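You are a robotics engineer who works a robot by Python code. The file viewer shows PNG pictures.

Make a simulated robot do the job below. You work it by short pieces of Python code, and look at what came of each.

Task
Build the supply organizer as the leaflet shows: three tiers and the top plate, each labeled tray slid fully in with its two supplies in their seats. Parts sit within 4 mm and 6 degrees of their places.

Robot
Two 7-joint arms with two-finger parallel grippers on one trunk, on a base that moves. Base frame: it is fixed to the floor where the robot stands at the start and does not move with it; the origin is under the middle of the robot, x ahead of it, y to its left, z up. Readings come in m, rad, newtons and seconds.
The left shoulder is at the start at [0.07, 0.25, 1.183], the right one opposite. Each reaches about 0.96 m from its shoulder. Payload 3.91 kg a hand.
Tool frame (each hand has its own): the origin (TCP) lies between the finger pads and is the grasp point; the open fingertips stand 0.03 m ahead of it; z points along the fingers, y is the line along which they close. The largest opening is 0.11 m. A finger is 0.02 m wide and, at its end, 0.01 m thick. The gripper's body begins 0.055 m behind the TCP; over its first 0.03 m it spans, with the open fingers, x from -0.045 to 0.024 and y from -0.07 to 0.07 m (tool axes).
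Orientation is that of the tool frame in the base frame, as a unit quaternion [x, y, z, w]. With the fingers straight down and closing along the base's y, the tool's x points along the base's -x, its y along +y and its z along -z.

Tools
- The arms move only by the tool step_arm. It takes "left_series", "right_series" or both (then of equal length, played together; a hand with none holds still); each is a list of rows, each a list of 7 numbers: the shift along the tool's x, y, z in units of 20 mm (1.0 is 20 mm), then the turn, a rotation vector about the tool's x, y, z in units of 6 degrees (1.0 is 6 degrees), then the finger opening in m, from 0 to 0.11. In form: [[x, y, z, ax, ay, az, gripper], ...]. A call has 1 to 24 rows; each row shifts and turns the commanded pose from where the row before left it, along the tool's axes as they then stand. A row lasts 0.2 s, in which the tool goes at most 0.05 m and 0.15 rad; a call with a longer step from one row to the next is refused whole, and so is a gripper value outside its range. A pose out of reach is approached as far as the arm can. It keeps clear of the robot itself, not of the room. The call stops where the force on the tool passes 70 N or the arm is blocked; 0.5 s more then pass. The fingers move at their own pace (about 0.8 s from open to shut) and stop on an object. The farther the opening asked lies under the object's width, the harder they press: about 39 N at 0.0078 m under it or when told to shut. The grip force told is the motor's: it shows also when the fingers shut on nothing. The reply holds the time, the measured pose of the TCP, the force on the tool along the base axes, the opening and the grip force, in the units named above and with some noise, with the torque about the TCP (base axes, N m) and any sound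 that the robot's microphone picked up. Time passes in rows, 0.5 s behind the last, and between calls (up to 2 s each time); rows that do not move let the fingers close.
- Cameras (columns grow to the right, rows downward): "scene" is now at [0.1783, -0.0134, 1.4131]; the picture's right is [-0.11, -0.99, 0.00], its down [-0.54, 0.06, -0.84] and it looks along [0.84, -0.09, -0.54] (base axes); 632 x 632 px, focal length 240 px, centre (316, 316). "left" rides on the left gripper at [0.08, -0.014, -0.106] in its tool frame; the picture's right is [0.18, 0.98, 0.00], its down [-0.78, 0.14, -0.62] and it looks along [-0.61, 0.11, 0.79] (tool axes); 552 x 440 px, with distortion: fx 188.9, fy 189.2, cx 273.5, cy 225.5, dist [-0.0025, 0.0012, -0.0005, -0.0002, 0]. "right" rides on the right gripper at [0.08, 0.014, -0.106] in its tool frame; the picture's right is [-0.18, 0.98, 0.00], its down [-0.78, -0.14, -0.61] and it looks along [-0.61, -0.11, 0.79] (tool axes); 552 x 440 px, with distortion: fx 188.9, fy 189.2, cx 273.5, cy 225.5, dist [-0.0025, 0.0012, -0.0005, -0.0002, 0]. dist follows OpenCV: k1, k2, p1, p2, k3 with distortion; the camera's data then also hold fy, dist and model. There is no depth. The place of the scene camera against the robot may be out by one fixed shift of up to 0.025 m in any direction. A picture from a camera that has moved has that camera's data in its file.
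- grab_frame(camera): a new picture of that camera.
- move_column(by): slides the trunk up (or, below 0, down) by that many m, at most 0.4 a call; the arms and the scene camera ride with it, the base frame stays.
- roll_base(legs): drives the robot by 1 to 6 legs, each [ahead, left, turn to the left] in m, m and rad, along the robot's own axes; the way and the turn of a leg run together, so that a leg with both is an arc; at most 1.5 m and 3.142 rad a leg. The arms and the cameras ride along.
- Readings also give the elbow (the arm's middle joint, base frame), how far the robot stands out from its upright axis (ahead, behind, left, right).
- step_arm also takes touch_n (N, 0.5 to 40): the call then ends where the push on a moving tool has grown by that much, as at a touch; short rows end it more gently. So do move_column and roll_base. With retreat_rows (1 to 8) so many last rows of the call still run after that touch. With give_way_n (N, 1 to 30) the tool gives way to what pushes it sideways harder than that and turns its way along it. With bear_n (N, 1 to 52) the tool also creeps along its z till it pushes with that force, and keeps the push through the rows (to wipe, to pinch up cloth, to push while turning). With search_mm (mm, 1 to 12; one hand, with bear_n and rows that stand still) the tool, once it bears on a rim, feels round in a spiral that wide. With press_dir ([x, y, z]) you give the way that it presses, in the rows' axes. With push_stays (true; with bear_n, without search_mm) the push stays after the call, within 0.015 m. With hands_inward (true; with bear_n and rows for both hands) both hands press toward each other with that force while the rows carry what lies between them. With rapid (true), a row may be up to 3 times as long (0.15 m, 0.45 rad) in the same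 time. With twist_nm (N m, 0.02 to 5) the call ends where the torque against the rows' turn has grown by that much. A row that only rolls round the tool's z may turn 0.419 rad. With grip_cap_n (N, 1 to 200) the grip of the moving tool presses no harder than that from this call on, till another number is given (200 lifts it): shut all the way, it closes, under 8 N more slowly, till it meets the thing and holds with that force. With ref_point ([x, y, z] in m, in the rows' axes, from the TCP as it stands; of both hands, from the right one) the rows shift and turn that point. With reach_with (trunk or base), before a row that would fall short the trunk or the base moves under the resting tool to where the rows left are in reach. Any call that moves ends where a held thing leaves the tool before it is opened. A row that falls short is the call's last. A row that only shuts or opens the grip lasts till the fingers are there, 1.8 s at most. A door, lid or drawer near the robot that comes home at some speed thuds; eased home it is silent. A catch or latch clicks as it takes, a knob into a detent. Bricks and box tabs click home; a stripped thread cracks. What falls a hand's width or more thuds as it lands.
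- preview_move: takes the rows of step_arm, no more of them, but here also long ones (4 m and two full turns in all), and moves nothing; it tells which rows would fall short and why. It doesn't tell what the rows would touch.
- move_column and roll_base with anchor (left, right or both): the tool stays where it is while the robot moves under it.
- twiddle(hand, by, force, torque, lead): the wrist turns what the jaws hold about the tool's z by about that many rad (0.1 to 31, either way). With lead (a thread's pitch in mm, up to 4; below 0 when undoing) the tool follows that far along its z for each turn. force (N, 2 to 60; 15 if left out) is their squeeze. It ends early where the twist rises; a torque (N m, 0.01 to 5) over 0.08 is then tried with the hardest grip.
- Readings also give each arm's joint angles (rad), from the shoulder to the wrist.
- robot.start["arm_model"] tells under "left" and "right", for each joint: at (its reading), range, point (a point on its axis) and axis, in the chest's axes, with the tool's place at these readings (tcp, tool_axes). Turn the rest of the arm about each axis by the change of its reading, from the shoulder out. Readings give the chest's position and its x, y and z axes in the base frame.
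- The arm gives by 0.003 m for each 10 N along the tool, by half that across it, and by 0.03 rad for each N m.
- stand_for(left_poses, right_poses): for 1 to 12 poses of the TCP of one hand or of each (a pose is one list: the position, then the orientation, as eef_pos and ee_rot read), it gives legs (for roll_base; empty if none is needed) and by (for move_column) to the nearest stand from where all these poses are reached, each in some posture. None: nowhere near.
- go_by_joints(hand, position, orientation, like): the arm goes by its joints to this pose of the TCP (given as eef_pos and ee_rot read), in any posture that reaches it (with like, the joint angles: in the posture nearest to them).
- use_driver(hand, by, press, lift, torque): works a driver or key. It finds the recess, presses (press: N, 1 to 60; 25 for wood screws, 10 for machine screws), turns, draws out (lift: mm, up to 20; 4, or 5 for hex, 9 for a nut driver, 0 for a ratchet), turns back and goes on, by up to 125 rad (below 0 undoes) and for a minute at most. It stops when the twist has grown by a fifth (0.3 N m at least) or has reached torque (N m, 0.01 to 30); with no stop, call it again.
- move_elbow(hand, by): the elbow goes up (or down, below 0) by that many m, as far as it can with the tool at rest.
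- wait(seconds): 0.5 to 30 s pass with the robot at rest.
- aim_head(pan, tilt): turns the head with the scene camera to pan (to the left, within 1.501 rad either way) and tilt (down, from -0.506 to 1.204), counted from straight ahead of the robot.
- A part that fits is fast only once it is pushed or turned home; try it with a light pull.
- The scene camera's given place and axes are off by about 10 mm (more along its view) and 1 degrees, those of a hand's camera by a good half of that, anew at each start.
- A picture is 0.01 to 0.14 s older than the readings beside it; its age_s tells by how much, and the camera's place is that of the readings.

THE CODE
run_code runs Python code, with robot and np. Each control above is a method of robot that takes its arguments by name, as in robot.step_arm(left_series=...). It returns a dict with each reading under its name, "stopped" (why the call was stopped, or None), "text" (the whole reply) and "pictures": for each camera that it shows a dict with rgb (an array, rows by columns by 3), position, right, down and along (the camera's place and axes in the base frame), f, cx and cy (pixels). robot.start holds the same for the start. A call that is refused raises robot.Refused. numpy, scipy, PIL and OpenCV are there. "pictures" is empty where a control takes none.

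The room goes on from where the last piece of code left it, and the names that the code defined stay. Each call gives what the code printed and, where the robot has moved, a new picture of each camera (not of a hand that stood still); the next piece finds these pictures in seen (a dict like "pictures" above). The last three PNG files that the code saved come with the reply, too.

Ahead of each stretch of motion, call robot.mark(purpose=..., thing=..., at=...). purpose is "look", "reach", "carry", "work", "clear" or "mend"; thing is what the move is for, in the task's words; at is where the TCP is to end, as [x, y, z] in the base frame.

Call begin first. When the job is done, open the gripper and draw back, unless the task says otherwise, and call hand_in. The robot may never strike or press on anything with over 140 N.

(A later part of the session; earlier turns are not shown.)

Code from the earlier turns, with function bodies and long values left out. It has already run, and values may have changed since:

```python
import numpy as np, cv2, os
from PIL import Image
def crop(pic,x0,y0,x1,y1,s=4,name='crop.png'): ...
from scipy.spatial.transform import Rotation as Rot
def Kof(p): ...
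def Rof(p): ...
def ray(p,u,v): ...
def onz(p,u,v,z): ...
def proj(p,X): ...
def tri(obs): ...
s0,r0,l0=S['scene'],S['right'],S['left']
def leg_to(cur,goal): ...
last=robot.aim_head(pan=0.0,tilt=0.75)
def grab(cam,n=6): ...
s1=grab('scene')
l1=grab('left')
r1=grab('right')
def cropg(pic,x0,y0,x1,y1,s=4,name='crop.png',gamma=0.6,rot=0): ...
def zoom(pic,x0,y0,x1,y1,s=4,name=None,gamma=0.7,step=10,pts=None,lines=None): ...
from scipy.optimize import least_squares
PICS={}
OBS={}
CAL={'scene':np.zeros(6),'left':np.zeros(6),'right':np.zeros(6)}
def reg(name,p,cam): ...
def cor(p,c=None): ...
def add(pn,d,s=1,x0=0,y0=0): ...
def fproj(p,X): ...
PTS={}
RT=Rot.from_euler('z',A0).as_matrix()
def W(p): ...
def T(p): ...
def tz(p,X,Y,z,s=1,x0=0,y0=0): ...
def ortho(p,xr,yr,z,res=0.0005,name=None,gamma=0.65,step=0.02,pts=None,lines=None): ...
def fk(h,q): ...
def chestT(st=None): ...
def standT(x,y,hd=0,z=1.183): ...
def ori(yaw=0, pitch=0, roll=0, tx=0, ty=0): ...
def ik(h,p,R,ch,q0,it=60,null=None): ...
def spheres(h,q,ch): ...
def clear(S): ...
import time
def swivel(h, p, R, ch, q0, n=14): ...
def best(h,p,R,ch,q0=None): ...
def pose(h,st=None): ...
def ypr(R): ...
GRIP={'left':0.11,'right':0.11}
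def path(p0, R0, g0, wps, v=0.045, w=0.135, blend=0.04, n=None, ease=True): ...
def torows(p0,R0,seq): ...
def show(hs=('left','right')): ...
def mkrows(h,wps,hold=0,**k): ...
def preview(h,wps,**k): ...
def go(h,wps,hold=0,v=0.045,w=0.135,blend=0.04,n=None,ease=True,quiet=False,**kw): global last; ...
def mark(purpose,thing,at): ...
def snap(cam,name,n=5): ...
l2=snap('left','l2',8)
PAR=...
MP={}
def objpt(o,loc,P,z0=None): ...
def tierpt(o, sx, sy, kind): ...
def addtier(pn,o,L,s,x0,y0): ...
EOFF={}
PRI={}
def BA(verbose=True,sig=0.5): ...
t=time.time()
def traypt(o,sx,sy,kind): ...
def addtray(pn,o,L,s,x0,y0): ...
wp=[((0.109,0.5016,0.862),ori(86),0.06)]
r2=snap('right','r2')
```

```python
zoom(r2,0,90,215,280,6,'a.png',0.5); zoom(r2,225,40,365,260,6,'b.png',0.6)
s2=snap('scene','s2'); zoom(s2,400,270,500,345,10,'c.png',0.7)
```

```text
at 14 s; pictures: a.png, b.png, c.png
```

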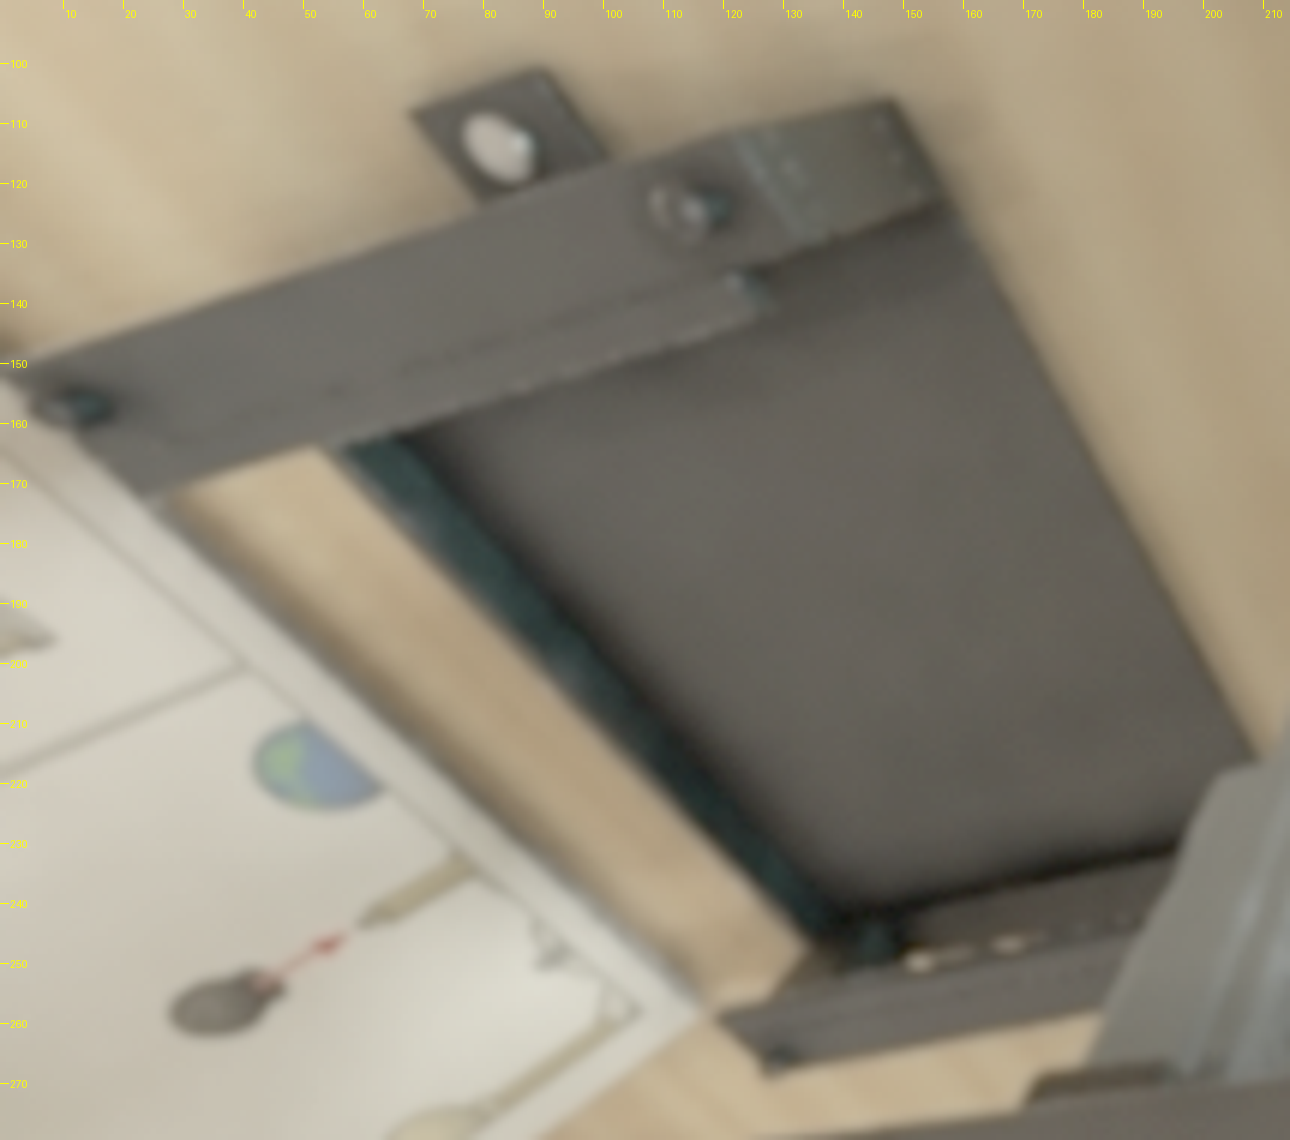

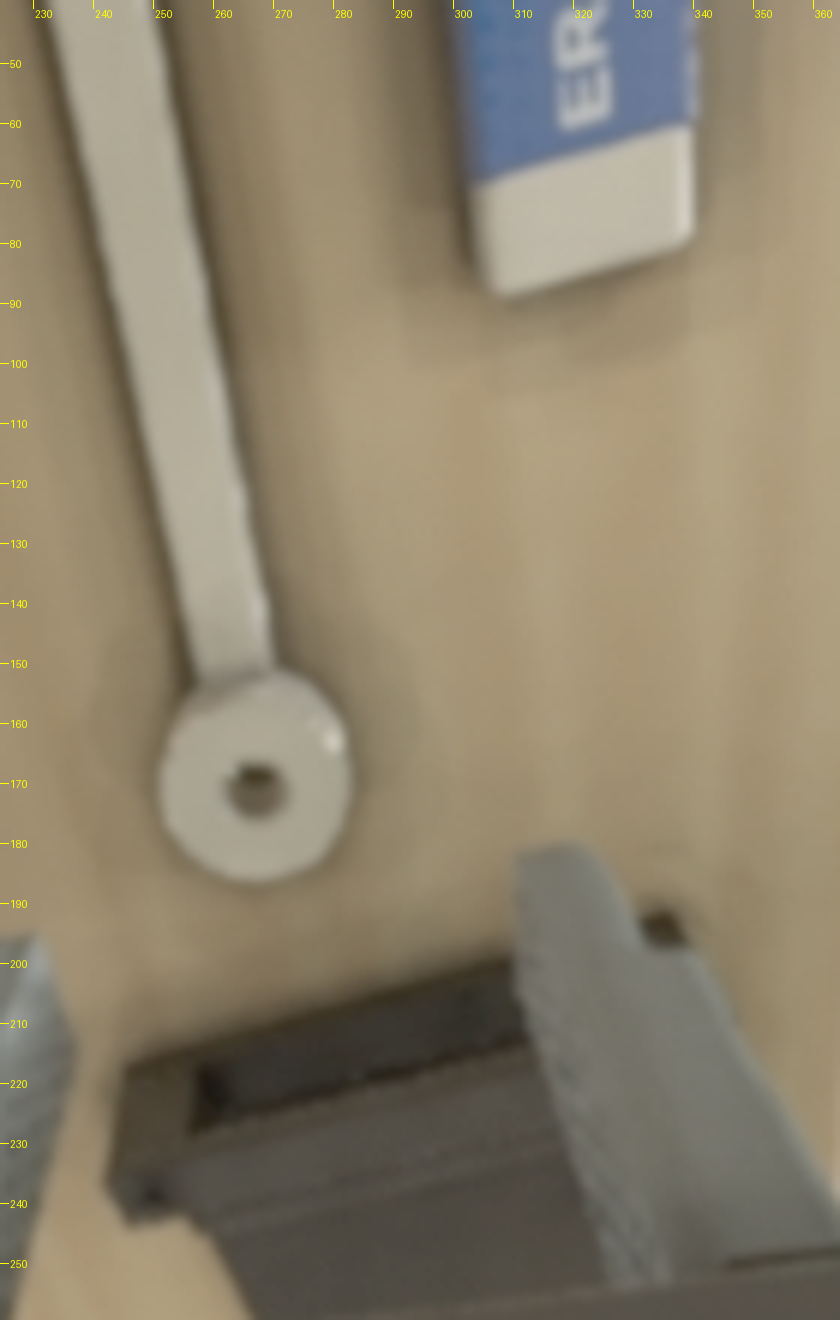

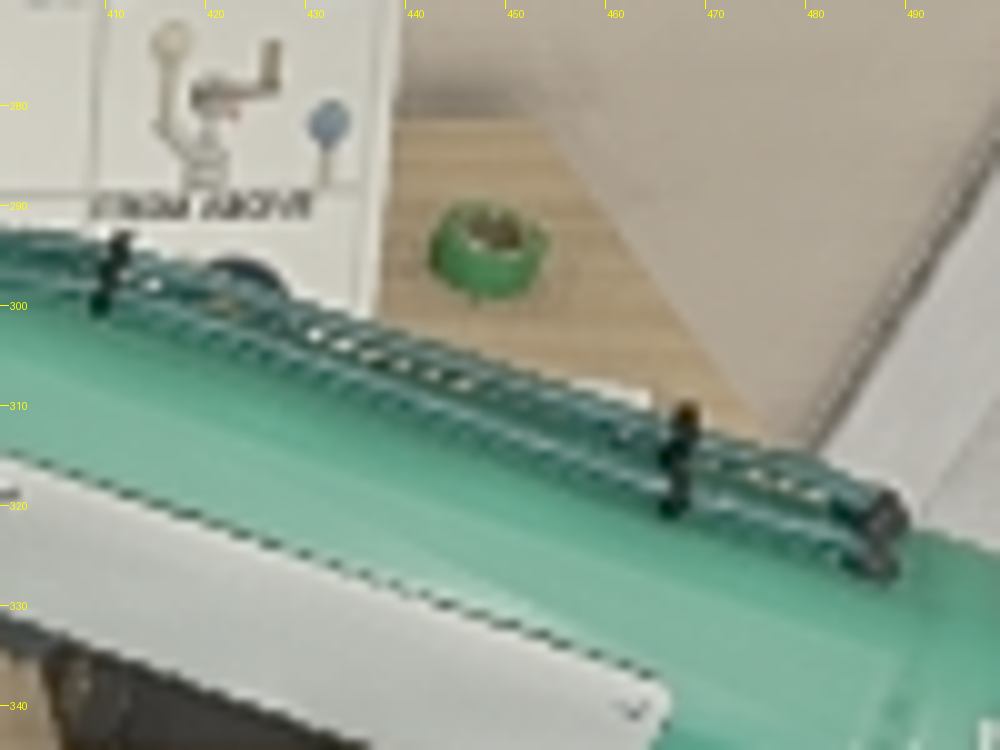

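```python
def mount(p,h,st):
    R=Rot.from_quat(st[h+'_ee_rot']).as_matrix(); return R.T@(p['position']-np.array(st[h+'_eef_pos'])), R.T@Rof(p)
for p,h,st in [(r0,'right',robot.start),(r2,'right',last),(l0,'left',robot.start),(l2,'left',last)]: print(h,*mount(p,h,st))
print(repr(last['right_eef_pos']),repr(last['right_ee_rot']))
print([robot.grab_frame(camera='right')['pictures']['right']['position'] for i in range(3)])
add('r2',dict(lugR=(499,148),plBL=(708,1018)),6,0,90)
addtier('r2','B',[(-1,-1,'bo',893,96),(-1,-1,'to',732,128),(-1,-1,'ti',803,243),(-1,-1,'lip',757,318),(1,-1,'to',4,372)],6,0,90)
add('r2',dict(hubA=(256,791),erS1=(478,185),erS2=(693,123)),6,225,40); add('r1',dict(erS1=(972,263),erS2=(970,180)),3)
addtier('r2','A',[(-1,1,'bo',125,1068),(-1,1,'to',104,1183),(1,1,'bo',672,908)],6,225,40)
del OBS['B_-1_1_to']['l1']
BA()
for k in ['hubA','pinA','erS1','erS2','lugL','lugR']: print(k,T(PTS[k]))
```

```text
right [ 0.0803  0.0161 -0.1063] [[-0.1782 -0.7755 -0.6057]
 [ 0.984  -0.1413 -0.1085]
 [-0.0015 -0.6153  0.7883]]
right [ 0.079   0.0151 -0.1063] [[-0.1773 -0.7767 -0.6044]
 [ 0.9841 -0.1385 -0.1108]
 [ 0.0024 -0.6144  0.789 ]]
left [ 0.0814 -0.014  -0.1068] [[ 0.1791 -0.7743 -0.6069]
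 [ 0.9838  0.1408  0.1107]
 [-0.0003 -0.6169  0.787 ]]
left [ 0.0783 -0.016  -0.107 ] [[ 0.1767 -0.7779 -0.603 ]
 [ 0.9843  0.1412  0.1062]
 [ 0.0025 -0.6123  0.7906]]
[0.9757, 0.2086, 0.8634] [-0.16, 0.987, 0.003, 0.0]
[array([0.8961, 0.1974, 0.9697]), array([0.8961, 0.1974, 0.9697]), array([0.8961, 0.1974, 0.9697])]
scene [-0.0092 -0.0056 -0.0042  0.0011 -0.0175  0.0125] +- [0.0054 0.0045 0.0032 0.0039 0.0034 0.003 ]
left [-0.0021  0.0001  0.0017 -0.0047 -0.002  -0.0014] +- [0.0018 0.0026 0.003  0.0044 0.0034 0.0033]
right [ 0.0007  0.0042  0.0026  0.0063  0.0054 -0.0007] +- [0.0008 0.0023 0.0028 0.0035 0.0017 0.002 ]
zt=0.7652(3.6) tW=0.1542(0.7) tD=0.1186(0.5) tH=0.0395(0.5) tw=0.0126(0.4) tf=0.0003(0.9) lip=0.0067(0.5) lipx=0.0116(0.4) B_x=0.2621(0.8) B_y=0.4968(0.6) B_a=0.0013(3.1) A_x=0.0933(0.7) A_y=0.6317(1.0) A_a=3.2150(3.2) c1x=0.0039(1.1) c1y=0.0048(1.9) yW=0.1248(0.9) yD=0.1105(0.9) yH=0.0286(1.3) tabx=0.0213(0.9) tabw=0.0567(0.8) tabz=0.0252(1.3) G_x=0.1241(0.8) G_y=0.2018(0.9) G_a=1.5969(5.0) E_x=0.0977(1.5) E_y=0.9580(1.8) E_a=3.1165(7.2)
l0 rms 0.14 []; l1 rms 0.25 []; r0 rms 0.21 []; r1 rms 0.37 [('G_-1_1_t', [-0.1, 1.6])]; r2 rms 0.29 []; s0 rms 0.25 []; s1 rms 0.32 []; 
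hubA [0.1115 0.4995 0.7832]
pinA [0.1008 0.3514 0.8663]
erS1 [0.063  0.4294 0.7828]
erS2 [0.0362 0.4299 0.7825]
lugL [0.2616 0.5823 0.7688]
lugR [0.2631 0.4108 0.7689]
at 14 s; pictures: none, as the robot has not moved
```

```python
MNT={}
for h,sg in (('right',1),('left',-1)):
    al=np.array([-0.605,-0.1089*sg,0.7887]); al/=np.linalg.norm(al); rt=np.array([-0.18*sg,1,0]); rt/=np.linalg.norm(rt); dn=np.cross(al,rt)
    MNT[h]=(np.array([0.08,0.0144*sg,-0.1064]),np.array([rt,dn,al]).T)
def toolof(p):
    t,Rm=MNT[p['cam']]; R=Rof(p)@Rm.T; return T(p['position']-R@t),RT.T@R
def addtool(pn,key,f,X,Y,s,x0,y0):
    p,R=toolof(PICS[pn]); k=f'{pn}_{key}'; MP[k]=lambda P:p+R@np.array(f(P)); add(pn,{k:(X,Y)},s,x0,y0)
def fingerlines(p,w):
    t,R=toolof(p); L=[]
    for sg in (1,-1):
        y=sg*w/2; L.append(fproj(cor(p),W([t+R@np.array(a) for a in [(0.01,y,-0.03),(0.01,y,0.03),(-0.01,y,0.03),(-0.01,y,-0.03)]])))
        L.append(fproj(cor(p),W([t+R@np.array(a) for a in [(0.01,y,0.03),(0.01,y+sg*0.01,0.03),(0.01,y+sg*0.01,0.0)]])))
    return [[tuple(q) for q in l] for l in L]
zoom(r1,140,150,420,290,5,'a.png',0.7,lines=fingerlines(r1,0.11)); zoom(r2,160,160,380,280,6,'b.png',0.6,lines=fingerlines(r2,0.0601)); zoom(l1,130,160,420,300,5,'c.png',0.7,lines=fingerlines(l1,0.11))
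print(toolof(r2)[0],ypr(toolof(r2)[1]))
```

```text
[0.108  0.5029 0.8633] [85.91  0.01  0.21]
at 14 s; pictures: a.png, b.png, c.png
```

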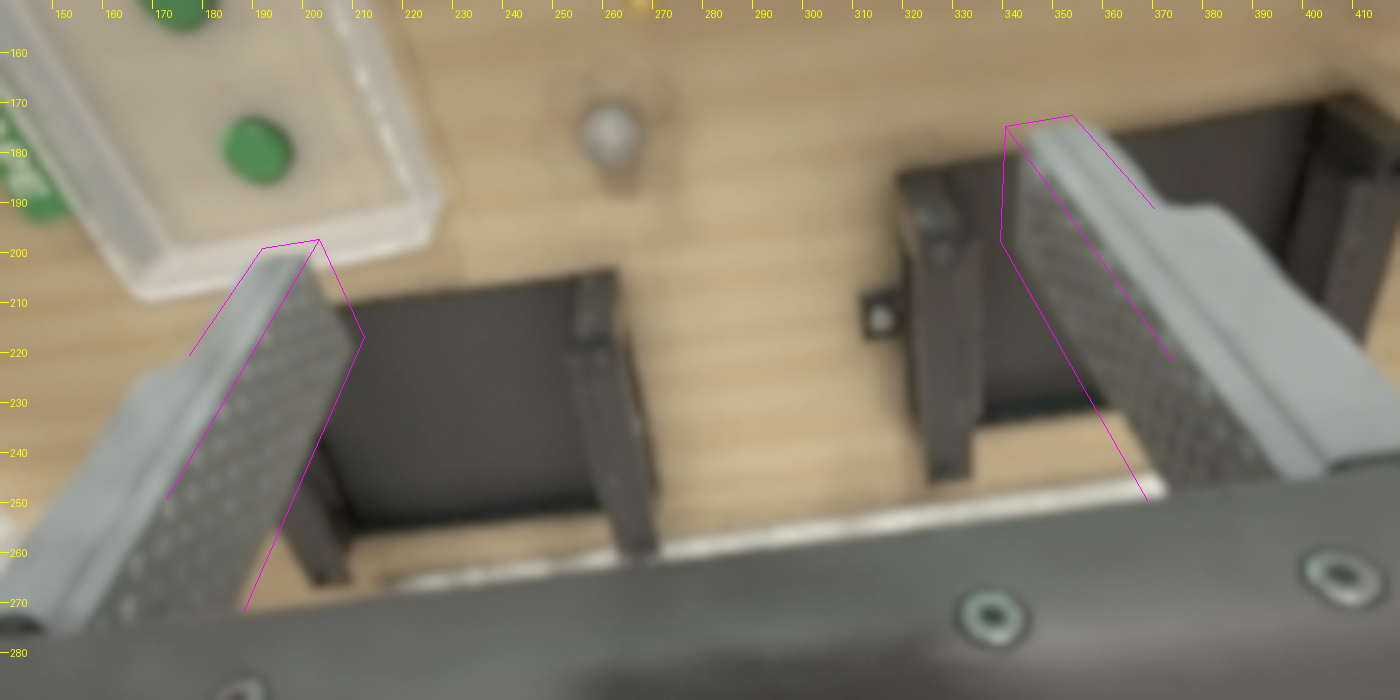

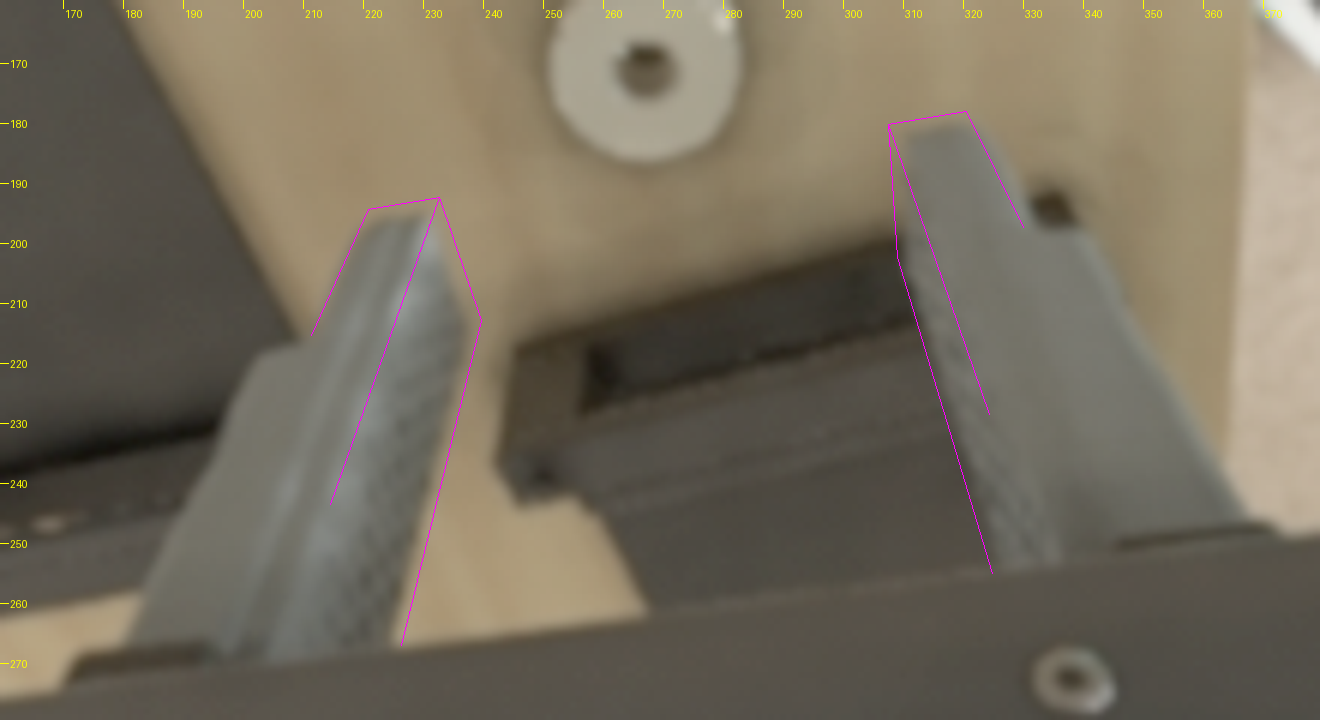

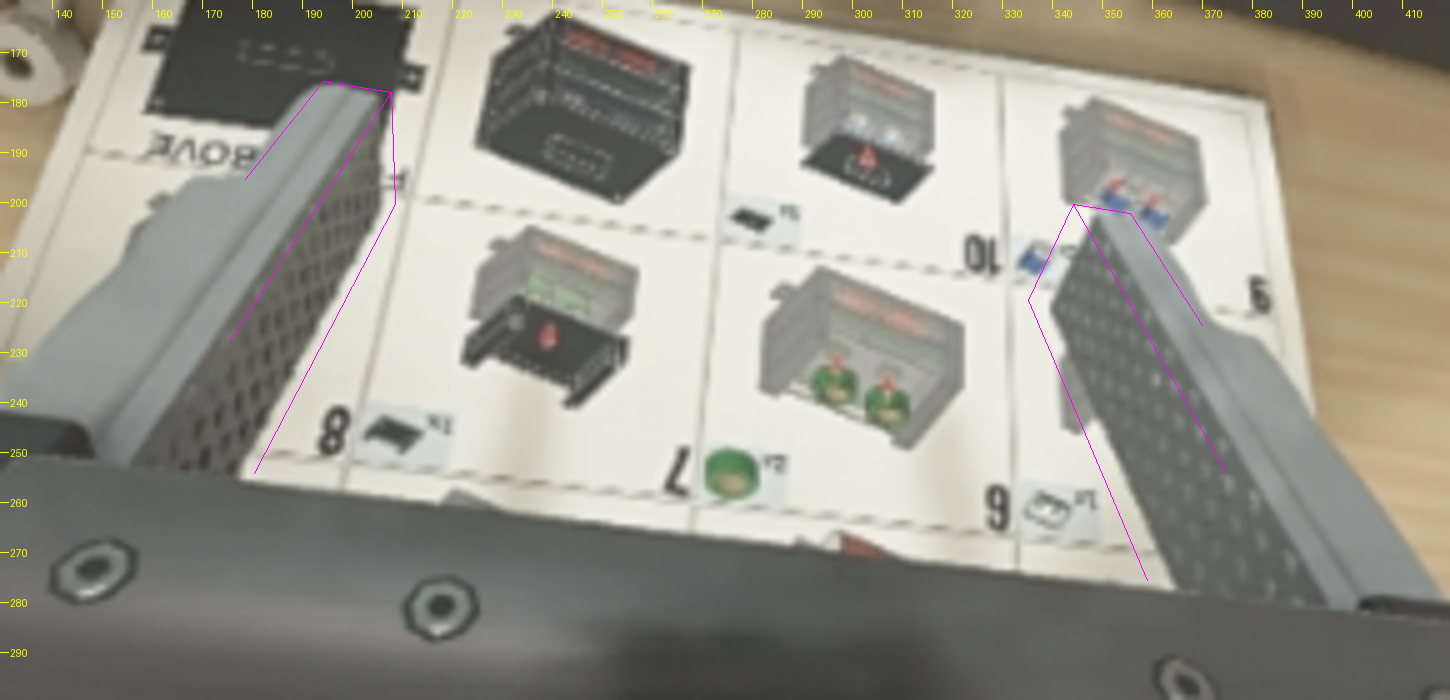

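```python
PAR.update(fdy=0.0018,fz=0.03,fx=0.01); PRI['fz']=(lambda P:P['fz']-0.03,0.001); PRI['fx']=(lambda P:P['fx']-0.01,0.0005); PRI['tf']=(lambda P:P['tf']-0.003,0.001)
def addfing(pn,w,L,s,x0,y0):
    for sx,sy,X,Y in L: addtool(pn,f'f{sx}{sy}',lambda P,sx=sx,sy=sy:(sx*P['fx'],sy*(w/2+P['fdy']),P['fz']),X,Y,s,x0,y0)
addfing('r1',0.11,[(1,1,1022,130),(-1,1,1018,250),(1,-1,303,253),(-1,-1,353,347)],5,140,150)
addfing('r2',0.0601,[(1,1,905,133),(-1,1,904,265),(1,-1,430,213),(-1,-1,466,330)],6,160,160)
addfing('l1',0.1101,[(1,-1,378,93),(-1,-1,380,205),(1,1,1098,214),(-1,1,1050,308)],5,130,160)
BA()
for k in ['hubA','pinA','erS1','erS2','lugL','lugR']: print(k,T(PTS[k]))
```

```text
scene [-0.0099 -0.0029 -0.001   0.0015 -0.0164  0.0131] +- [0.0056 0.0036 0.0022 0.0038 0.0032 0.0027]
left [-0.0025 -0.0002  0.0056 -0.001  -0.0033 -0.0001] +- [0.0006 0.0009 0.0014 0.0032 0.0022 0.002 ]
right [0.0006 0.0023 0.0049 0.006  0.0057 0.0006] +- [0.0004 0.0008 0.0012 0.0031 0.0015 0.0016]
zt=0.7623(1.4) tW=0.1539(0.5) tD=0.1184(0.5) tH=0.0397(0.5) tw=0.0126(0.4) tf=0.0011(0.9) lip=0.0066(0.5) lipx=0.0116(0.4) B_x=0.2620(0.6) B_y=0.4966(0.5) B_a=0.0006(2.9) A_x=0.0936(0.4) A_y=0.6316(0.5) A_a=3.2131(2.5) c1x=0.0036(0.9) c1y=0.0058(1.7) yW=0.1246(0.8) yD=0.1103(0.9) yH=0.0286(1.3) tabx=0.0212(0.8) tabw=0.0566(0.8) tabz=0.0252(1.2) G_x=0.1238(0.6) G_y=0.2021(0.7) G_a=1.5956(4.8) E_x=0.0987(0.9) E_y=0.9572(0.8) E_a=3.1141(6.6) fdy=0.0016(0.3) fz=0.0298(1.0) fx=0.0098(0.2)
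l0 rms 0.18 []; l1 rms 0.26 []; r0 rms 0.23 []; r1 rms 0.39 [('G_-1_1_t', [-0.1, 1.6])]; r2 rms 0.42 [('r2_f-11', [1.5, -0.0])]; s0 rms 0.25 []; s1 rms 0.32 []; 
hubA [0.1116 0.4995 0.7805]
pinA [0.1007 0.3515 0.8632]
erS1 [0.063  0.4295 0.7802]
erS2 [0.0362 0.43   0.7801]
lugL [0.2615 0.5819 0.7659]
lugR [0.263  0.4108 0.7661]
at 14 s; pictures: none, as the robot has not moved
```

```python
def pose_r(h,st=None):
    st=st or last
    return T(st[h+'_eef_pos']), RT.T@Rot.from_quat(st[h+'_ee_rot']).as_matrix()
def pose(h):
    p=robot.grab_frame(camera=h)['pictures'][h]; p['cam']=h; return toolof(p)
def grip(h,w,**kw):
    global last
    last=robot.step_arm(**{h+'_series':[[0,0,0,0,0,0,float(w)]]},**kw); GRIP[h]=w; show([h])
mark('reach','planet arm lying in the way of the bottom tray',(0.1116,0.4995,0.797))
go('right',[((0.1116,0.4995,0.82),ori(85.8),0.05),((0.1116,0.4995,0.797),None,0.05)],v=0.03)
grip('right',0.0,grip_cap_n=20)
r3=snap('right','r3')
```

```text
right p [0.1112 0.4991 0.7964] ypr [86.03 -0.16 -0.16] w 0.0498 gf 0.1 F [-0.8 -0.2  0. ] M [-0.02 -0.    0.  ] q [ 1.04  0.48 -1.34  1.63  1.1  -1.56 -0.43] elb [-0.083  0.179  1.003] clr [0.184 0.209 0.406]
t 14.9 stopped None ["right joints allow a turn about the tool's z of: [3.84, -2.618]"] chest [-0.459  0.607  1.182]
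right p [0.1125 0.4999 0.7985] ypr [85.71  0.15 -0.01] w 0.0312 gf 18.4 F [ 0.2 -0.2 -0.2] M [0.04 0.01 0.02] q [ 1.04  0.48 -1.34  1.62  1.1  -1.56 -0.43] elb [-0.083  0.179  1.003] clr [0.185 0.208 0.405]
t 16.3 stopped None ['left_mean force: [0.12, 0.25, -0.19]', 'right_mean force: [0.06, -0.06, 0.12]', "right joints allow a turn about the tool's z of: [3.84, -2.618]"] chest [-0.459  0.607  1.182]
at 16 s; pictures: scene, right
```

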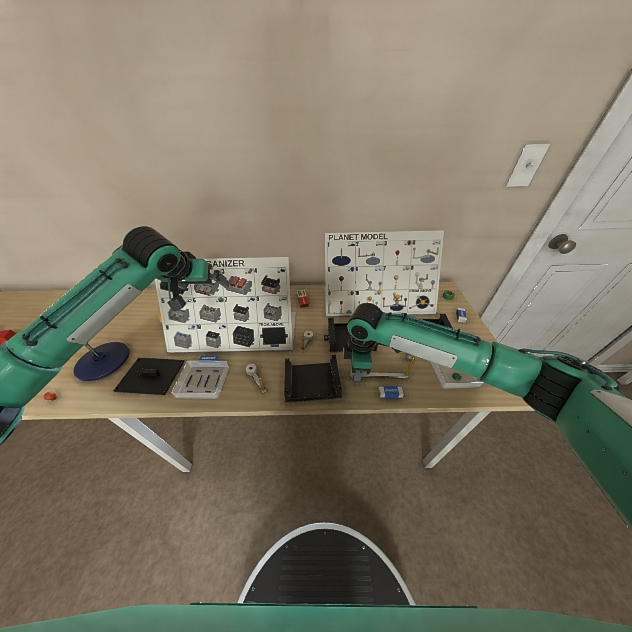

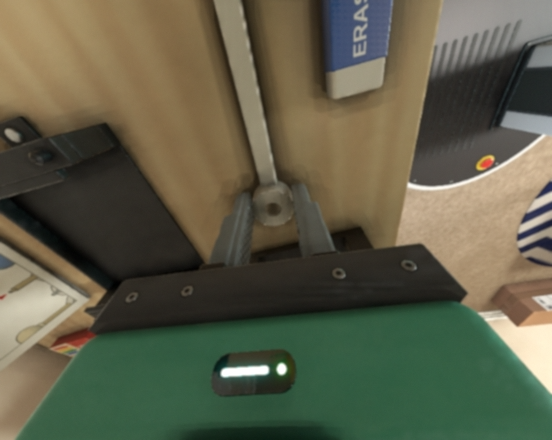

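```python
p,R=pose_r('right'); print(p,ypr(R)); p,R=toolof(r3); print(p,ypr(R))
p,R=toolof(seen['right']|{'cam':'right'}); print(p,ypr(R),seen['right']['age_s'])
p,R=pose_r('left'); print(p,ypr(R)); p,R=pose('left'); print(p,ypr(R)); p,R=toolof(l2); print(p,ypr(R))
for i in range(3):
    r=robot.grab_frame(camera='left'); print(r['taken'],r['pictures']['left']['position'],r['pictures']['left']['age_s'])
for s_ in (s1,s2,seen['scene']): print(s_['position'],s_['along'],s_['right'])
```

```text
[0.1115 0.4993 0.7969] [85.92  0.02  0.11]
[0.1125 0.4999 0.7985] [85.71  0.15 -0.01]
[0.1125 0.4999 0.7985] [85.71  0.15 -0.01] 0.091
[0.2435 0.9262 1.0207] [-0.12 36.99  0.08]
[0.2446 0.9241 1.0215] [-0.26 36.82 -0.07]
[0.2444 0.9242 1.0218] [-0.25 36.84 -0.04]
 [1.3562 0.3572 1.0587] 0.084
 [1.3562 0.3572 1.0587] 0.084
 [1.3562 0.3572 1.0587] 0.084
[0.9154 0.6209 1.3911] [ 0.2693 -0.6759 -0.686 ] [-0.9289 -0.3702  0.0001]
[0.9162 0.6212 1.3911] [ 0.2689 -0.676  -0.6861] [-0.9289 -0.3703  0.0007]
[0.9162 0.6212 1.3911] [ 0.2689 -0.6759 -0.6861] [-0.9289 -0.3703  0.0007]
at 16 s; pictures: none, as the robot has not moved
```

```python
def pose(h): return pose_r(h)
def snap(cam,name,n=5):
    p=grab(cam,n)
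    if cam!='scene': p['eef']=pose_r(cam); p['w']=last[cam+'_width']; p['q']=np.array(last[cam+'_joint angles'])
    return reg(name,p,cam)
r3['eef']=pose_r('right')
mark('carry','planet arm, a little aside from the tray\'s way',(0.076,0.486,0.797))
go('right',[((0.1116,0.4995,0.801),ori(85.8),0.0),((0.076,0.486,0.801),ori(99),0.0),((0.076,0.486,0.7972),None,0.0)],v=0.012,blend=0.004)
r4=snap('right','r4')
mark('clear','planet arm',(0.076,0.486,0.797))
grip('right',0.046)
r5=snap('right','r5')
for p in (r4,r5): a,R=toolof(p); print('cam',a,ypr(R),'eef',p['eef'][0],ypr(p['eef'][1]),p['q'])
g=lambda p,b:cv2.cvtColor(p['rgb'][b[1]:b[3],b[0]:b[2]],cv2.COLOR_RGB2GRAY).astype(np.float32)
for b in [(0,100,150,260),(400,60,540,220)]:
    w=np.eye(2,3,dtype=np.float32); cv2.findTransformECC(g(r4,b),g(r5,b),w,cv2.MOTION_TRANSLATION); print('image shift',w[:,2])
print('pred',fproj(r5,PTS['lugR'])-fproj(r4,PTS['lugR']))
```

```text
right p [0.0777 0.4842 0.7979] ypr [98.93  0.02 -0.36] w 0.0312 gf 18.3 F [-0.2  0.9  0.8] M [-0.01  0.01  0.02] q [ 1.04  0.56 -1.39  1.75  1.11 -1.54 -0.58] elb [-0.094  0.154  1.008] clr [0.203 0.242 0.443]
t 17.6 stopped None ["right joints allow a turn about the tool's z of: [4.014, -2.443]"] chest [-0.459  0.607  1.182]
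right p [0.0759 0.4845 0.7971] ypr [98.97  0.02 -0.36] w 0.0463 gf 0.1 F [-0.4 -0.1  1. ] M [ 0.01 -0.02  0.03] q [ 1.04  0.56 -1.39  1.75  1.1  -1.54 -0.58] elb [-0.094  0.156  1.009] clr [0.203 0.242 0.443]
t 18.3 stopped None ['left_mean force: [0.11, 0.15, -0.24]', 'right_mean force: [-0.08, -0.05, 0.41]', "right joints allow a turn about the tool's z of: [4.014, -2.443]"] chest [-0.459  0.607  1.182]
cam [0.0774 0.4857 0.7968] [98.72  0.07 -0.38] eef [0.0777 0.4842 0.7979] [98.93  0.02 -0.36] [ 1.04   0.56  -1.389  1.754  1.107 -1.536 -0.581]
cam [0.0752 0.4871 0.7961] [98.89  0.1  -0.19] eef [0.0759 0.4845 0.7971] [98.97  0.02 -0.36] [ 1.04   0.56  -1.389  1.754  1.105 -1.536 -0.581]
image shift [-2.718  -0.1256]
image shift [-0.9087  0.4039]
pred [[-10.1183  -3.8302]]
at 18 s; pictures: scene, right
```

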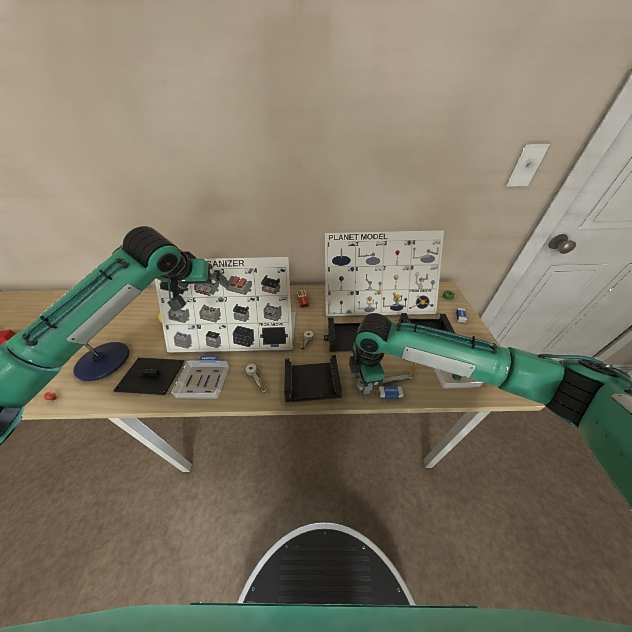

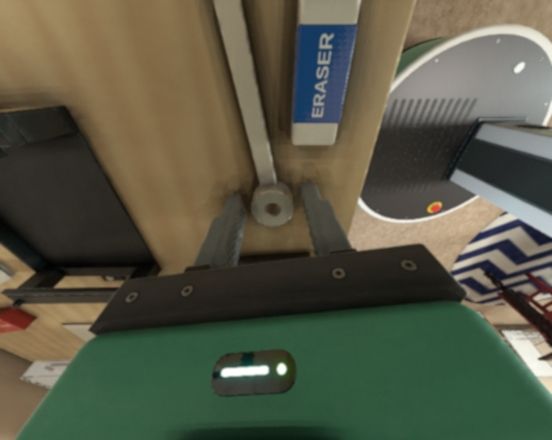

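```python
gp=objpt('A',(0,0.0673,0),PAR); print(gp,np.degrees(PAR['A_a']))
wp=[((0.076,0.4845,0.845),ori(105),0.046),((gp[0],gp[1],0.862),ori(184.1),0.046)]
preview('right',wp)
mark('reach','second tier',(gp[0],gp[1],0.799)); go('right',wp,hold=1)
r6=snap('right','r6')
def tierlines(p,o,P=None,z0=None):
    P=P or PAR; L=[]; D,Wd,H,w=P['tD']/2,P['tW']/2,P['tH'],P['tw']
    for sy in (1,-1):
        L.append([(-D,sy*Wd,H),(D,sy*Wd,H),(D,sy*(Wd-w-P['lip']),H),(-D+P['lipx'],sy*(Wd-w-P['lip']),H),(-D+P['lipx'],sy*(Wd-w),H),(-D,sy*(Wd-w),H),(-D,sy*Wd,H),(-D,sy*Wd,0)])
    L.append([(-D,Wd,0),(D,Wd,0),(D,-Wd,0),(-D,-Wd,0),(-D,Wd,0)])
    return plines(p,[[objpt(o,q,P,z0) for q in l] for l in L])
def plines(p,L):
    c=cor(p); out=[]
    for l in L:
        l=np.array(l); l=np.concatenate([np.linspace(l[i],l[i+1],4) for i in range(len(l)-1)]); w=W(l)
        ok=(w-c['position'])@c['along']>0.02
        if ok.sum()>1: out.append([tuple(q) for q in fproj(c,w[ok])])
    return out
zoom(r6,0,0,552,300,3,'a.png',0.5,step=20,lines=tierlines(r6,'A')+tierlines(r6,'B'))
```

```text
[0.0984 0.5644 0.7623] 184.09476105164907
13 every row is in reach
right p [0.101  0.5641 0.8624] ypr [-175.84    0.27    0.44] w 0.0463 gf 0.0 F [-0.6 -0.6  1.1] M [-0.01  0.01  0.01] q [ 1.26  0.38 -1.5   1.66  1.28 -1.56 -1.96] elb [-0.038  0.22   1.066] clr [0.155 0.245 0.389]
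t 21.3 stopped None ["right joints allow a turn about the tool's z of: [5.236, -1.047]"] chest [-0.459  0.607  1.18 ]
at 21 s; pictures: scene, right, a.png
```

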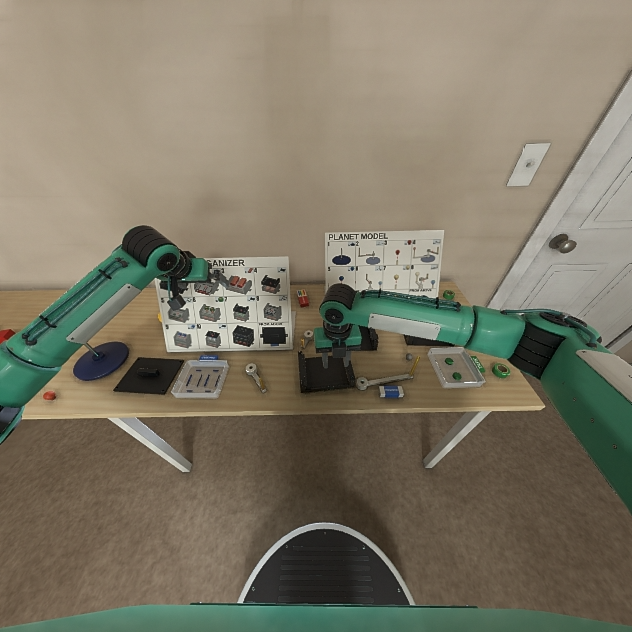

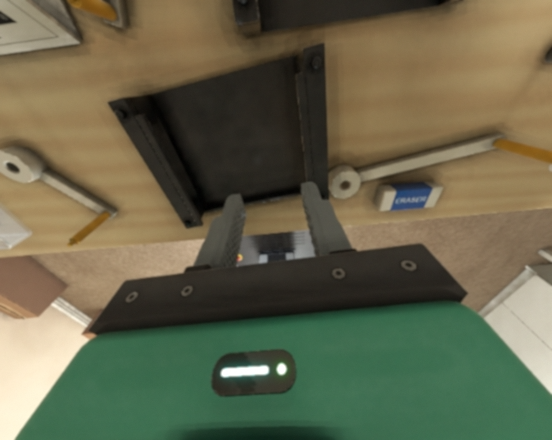

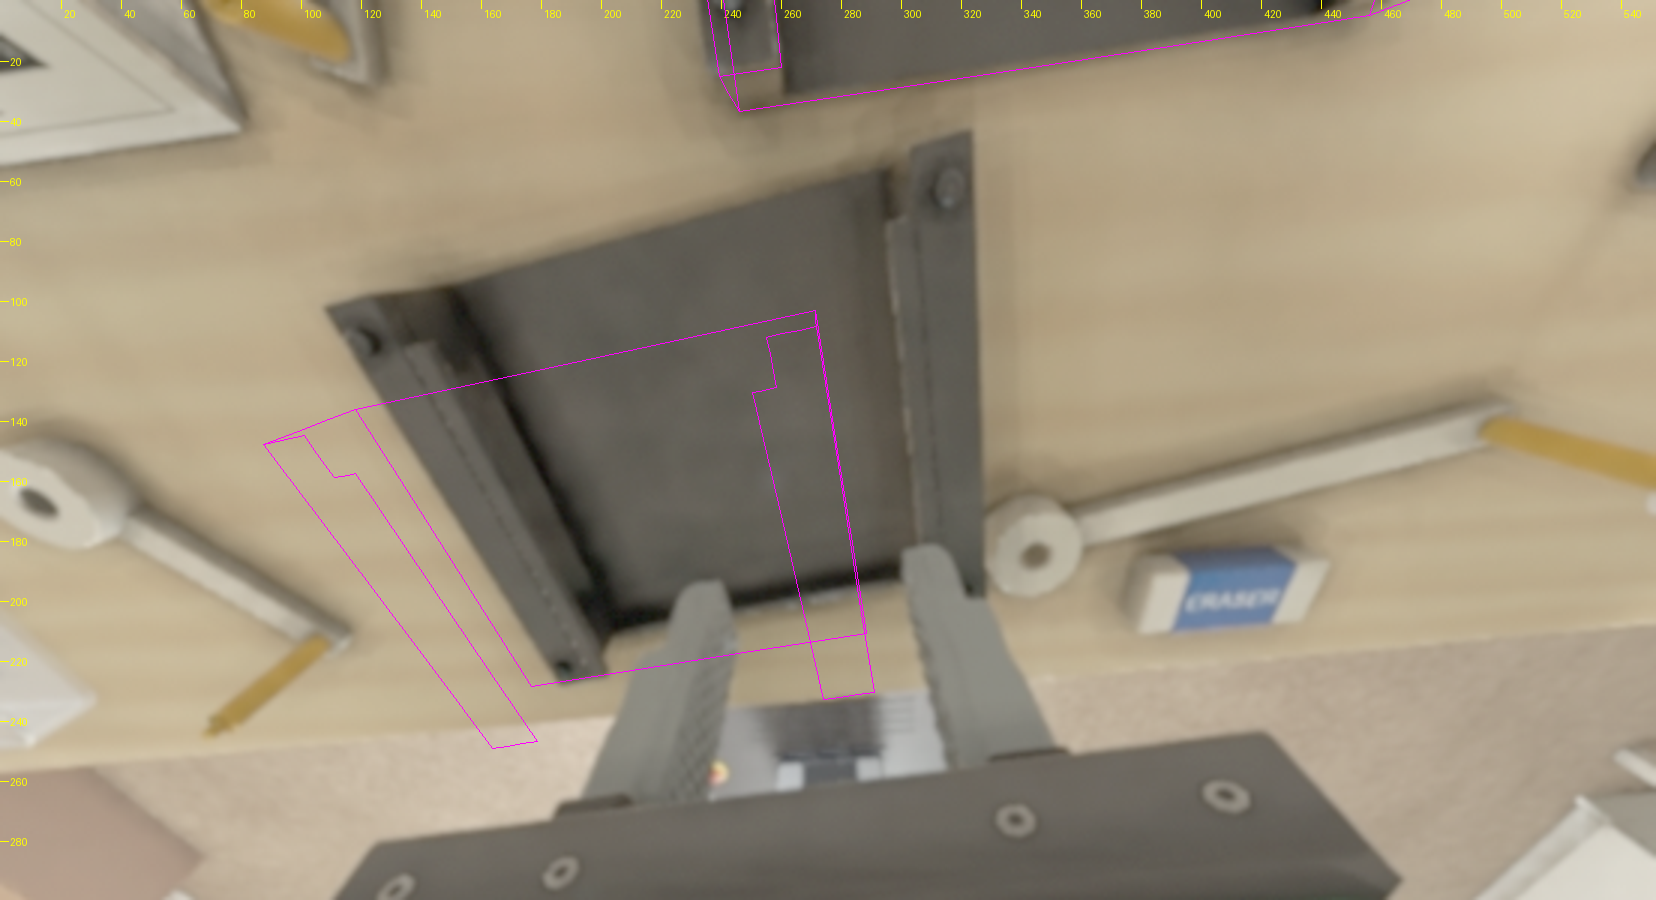

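```python
s3=snap('scene','s3')
a=np.abs(s3['rgb'].astype(int)-s2['rgb'].astype(int)).sum(2); Image.fromarray(np.clip(a*3,0,255).astype(np.uint8)).crop((0,220,632,440)).resize((1580,550)).save('b.png')
zoom(r6,95,30,345,240,5.5,'a.png',0.5); print(last['text'])
```

```text
time: 21.3
left_eef_pos: [1.4196, 0.2463, 1.0207]
left_ee_rot: [0.528, 0.788, -0.176, 0.264]
left_ft_force: [0.1, 0.2, -0.5]
left_torque: [0.0, -0.02, 0.0]
left_width: 0.1101
left_grasp_force: 0.0
left_joint angles: [1.002, 0.846, -0.787, 1.77, 0.84, -1.449, 0.667]
left_elbow: [1.4688, 0.6855, 1.0421]
right_eef_pos: [1.0303, 0.2393, 0.8624]
right_ee_rot: [0.851, -0.525, -0.004, 0.002]
right_ft_force: [-0.8, 0.3, 1.1]
right_torque: [0.01, 0.01, 0.01]
right_width: 0.0463
right_grasp_force: 0.0
right_joint angles: [1.262, 0.38, -1.497, 1.655, 1.279, -1.559, -1.96]
right_elbow: [0.6593, 0.236, 1.0661]
right joints allow a turn about the tool's z of: [5.236, -1.047]
trunk travel left (down, up): [-0.618, 0.322]
robot x, y, heading: [0.853, 0.7768, -1.195]
stands out: [0.729, 0.29, 0.629, 0.447]
chest position: [0.8561, 0.7728, 1.1804]
chest axes: [[0.3689, -0.9295, -0.0042], [0.9295, 0.3689, -0.001], [0.0025, -0.0035, 1.0]]
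head pan, tilt: [0.002, 0.752]
at 21 s; pictures: b.png, a.png
```

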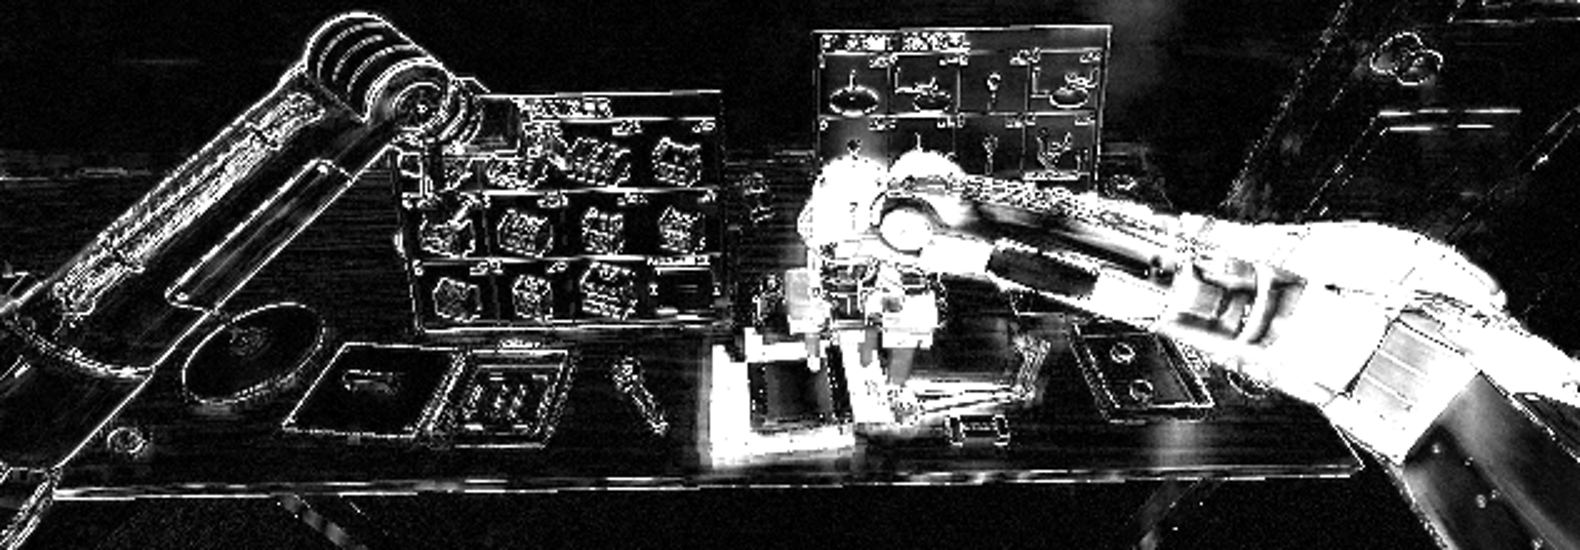

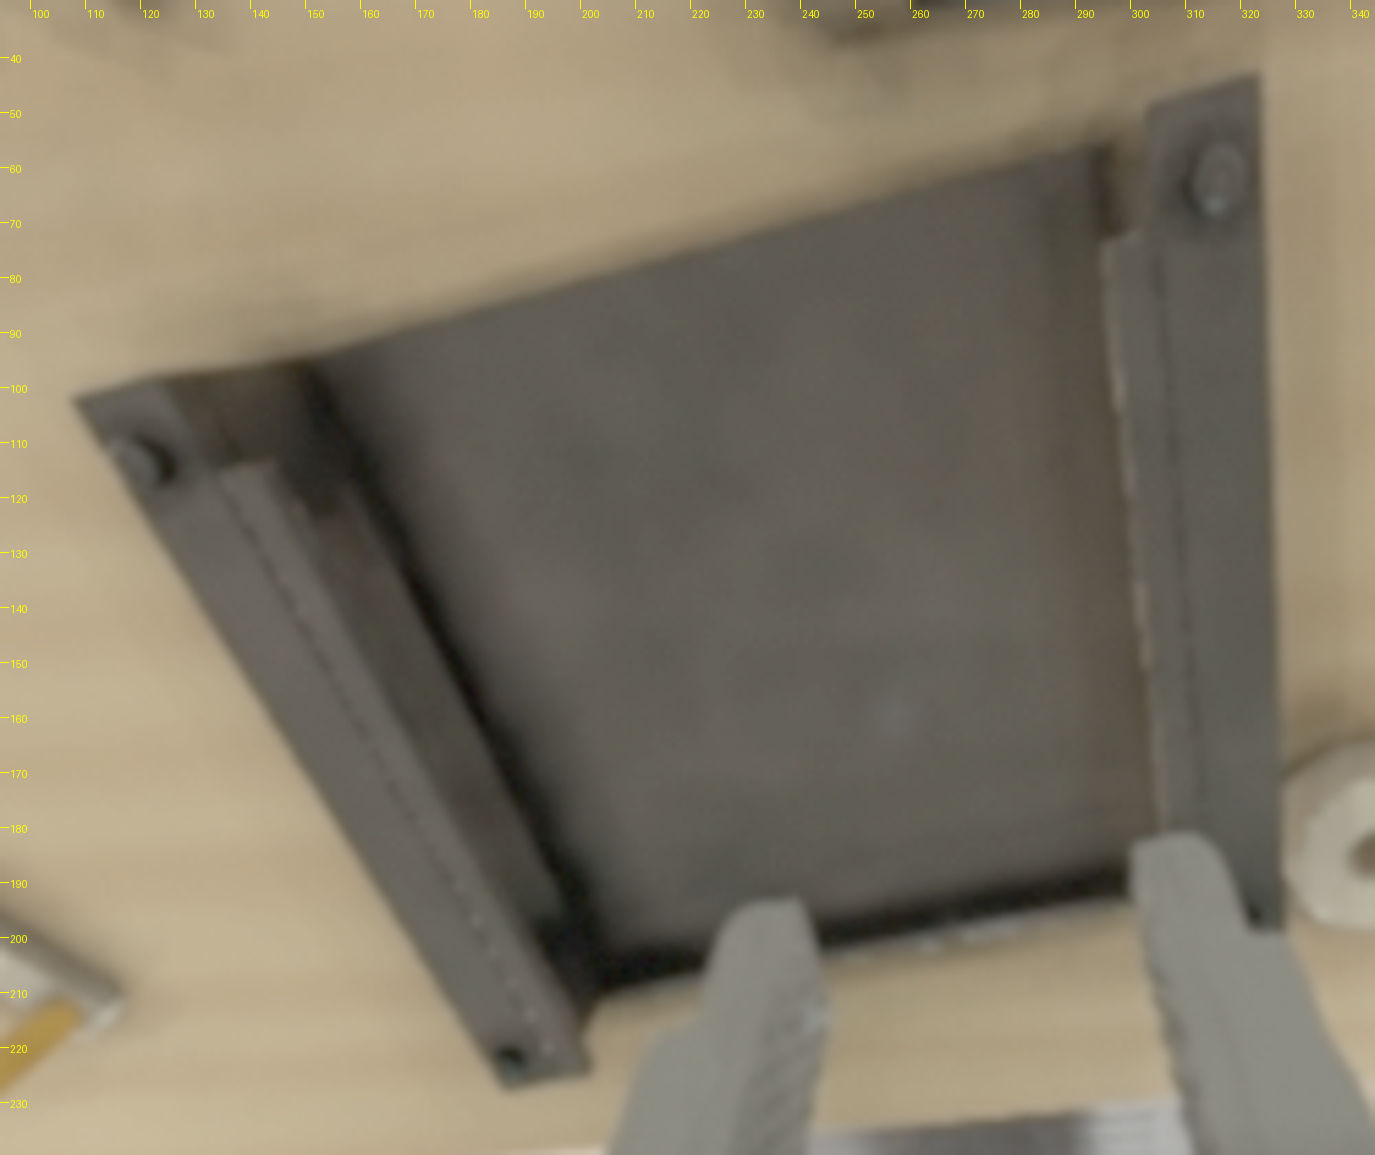

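```python
def seteef(p,pos,q): p['eef']=(T(pos),RT.T@Rot.from_quat(q).as_matrix())
seteef(r0,robot.start['right_eef_pos'],robot.start['right_ee_rot']); seteef(l0,robot.start['left_eef_pos'],robot.start['left_ee_rot'])
seteef(l1,[1.3606,0.3055,1.0129],[0.561,0.828,0.001,-0.001]); seteef(r1,[0.8414,0.1428,0.9702],[0.561,0.828,0,-0.001]); seteef(r2,[0.9757,0.2086,0.8634],[-0.16,0.987,0.003,0]); l2['eef']=pose_r('left')
for n,p in PICS.items():
    if p['cam']!='scene':
        a,R=toolof(p); print(n,(1e3*(a-p['eef'][0])).round(1),np.degrees(Rot.from_matrix(R@p['eef'][1].T).as_rotvec()).round(2))
PAR.update(A2_x=0.125,A2_y=0.605,A2_a=3.2)
addtier('r6','A2',[(-1,1,'to',1260,72),(-1,1,'ti',1147,104),(-1,1,'lip',1102,242),(-1,1,'fi',1113,140),(-1,-1,'to',72,400),(-1,-1,'ti',160,376),(-1,-1,'lip',275,460),(1,-1,'to',505,1091)],5.5,95,30)
add('r6',dict(lfBR=(243,128),hubC=(38,503),erS1=(1189,569),erS2=(1174,629)),3)
zoom(r3,0,0,420,300,3.5,'a.png',0.55); zoom(r5,0,0,420,310,3.5,'b.png',0.55); zoom(r6,220,0,470,50,6,'c.png',0.55)
```

```text
l0 [-1.  -0.8  0.7] [ 0.16 -0.02  0.11]
r0 [-1.7  0.5 -0. ] [ 0.08  0.05 -0.06]
l1 [0.3 0.1 0.5] [ 0.01 -0.06 -0.03]
r1 [ 0.3  0.4 -0.2] [-0.07 -0.11 -0.22]
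l2 [ 1.  -2.2  1.1] [-0.12  0.15 -0.12]
r2 [-0.4  1.  -0.1] [-0.06 -0.13 -0.01]
r3 [1.  0.5 1.6] [ 0.13 -0.14 -0.21]
r4 [-0.3  1.5 -1.1] [ 0.05 -0.01 -0.21]
r5 [-0.7  2.6 -1. ] [ 0.05  0.19 -0.08]
r6 [-1.9  2.  -0.5] [-0.04 -0.02 -0.25]
at 21 s; pictures: a.png, b.png, c.png
```

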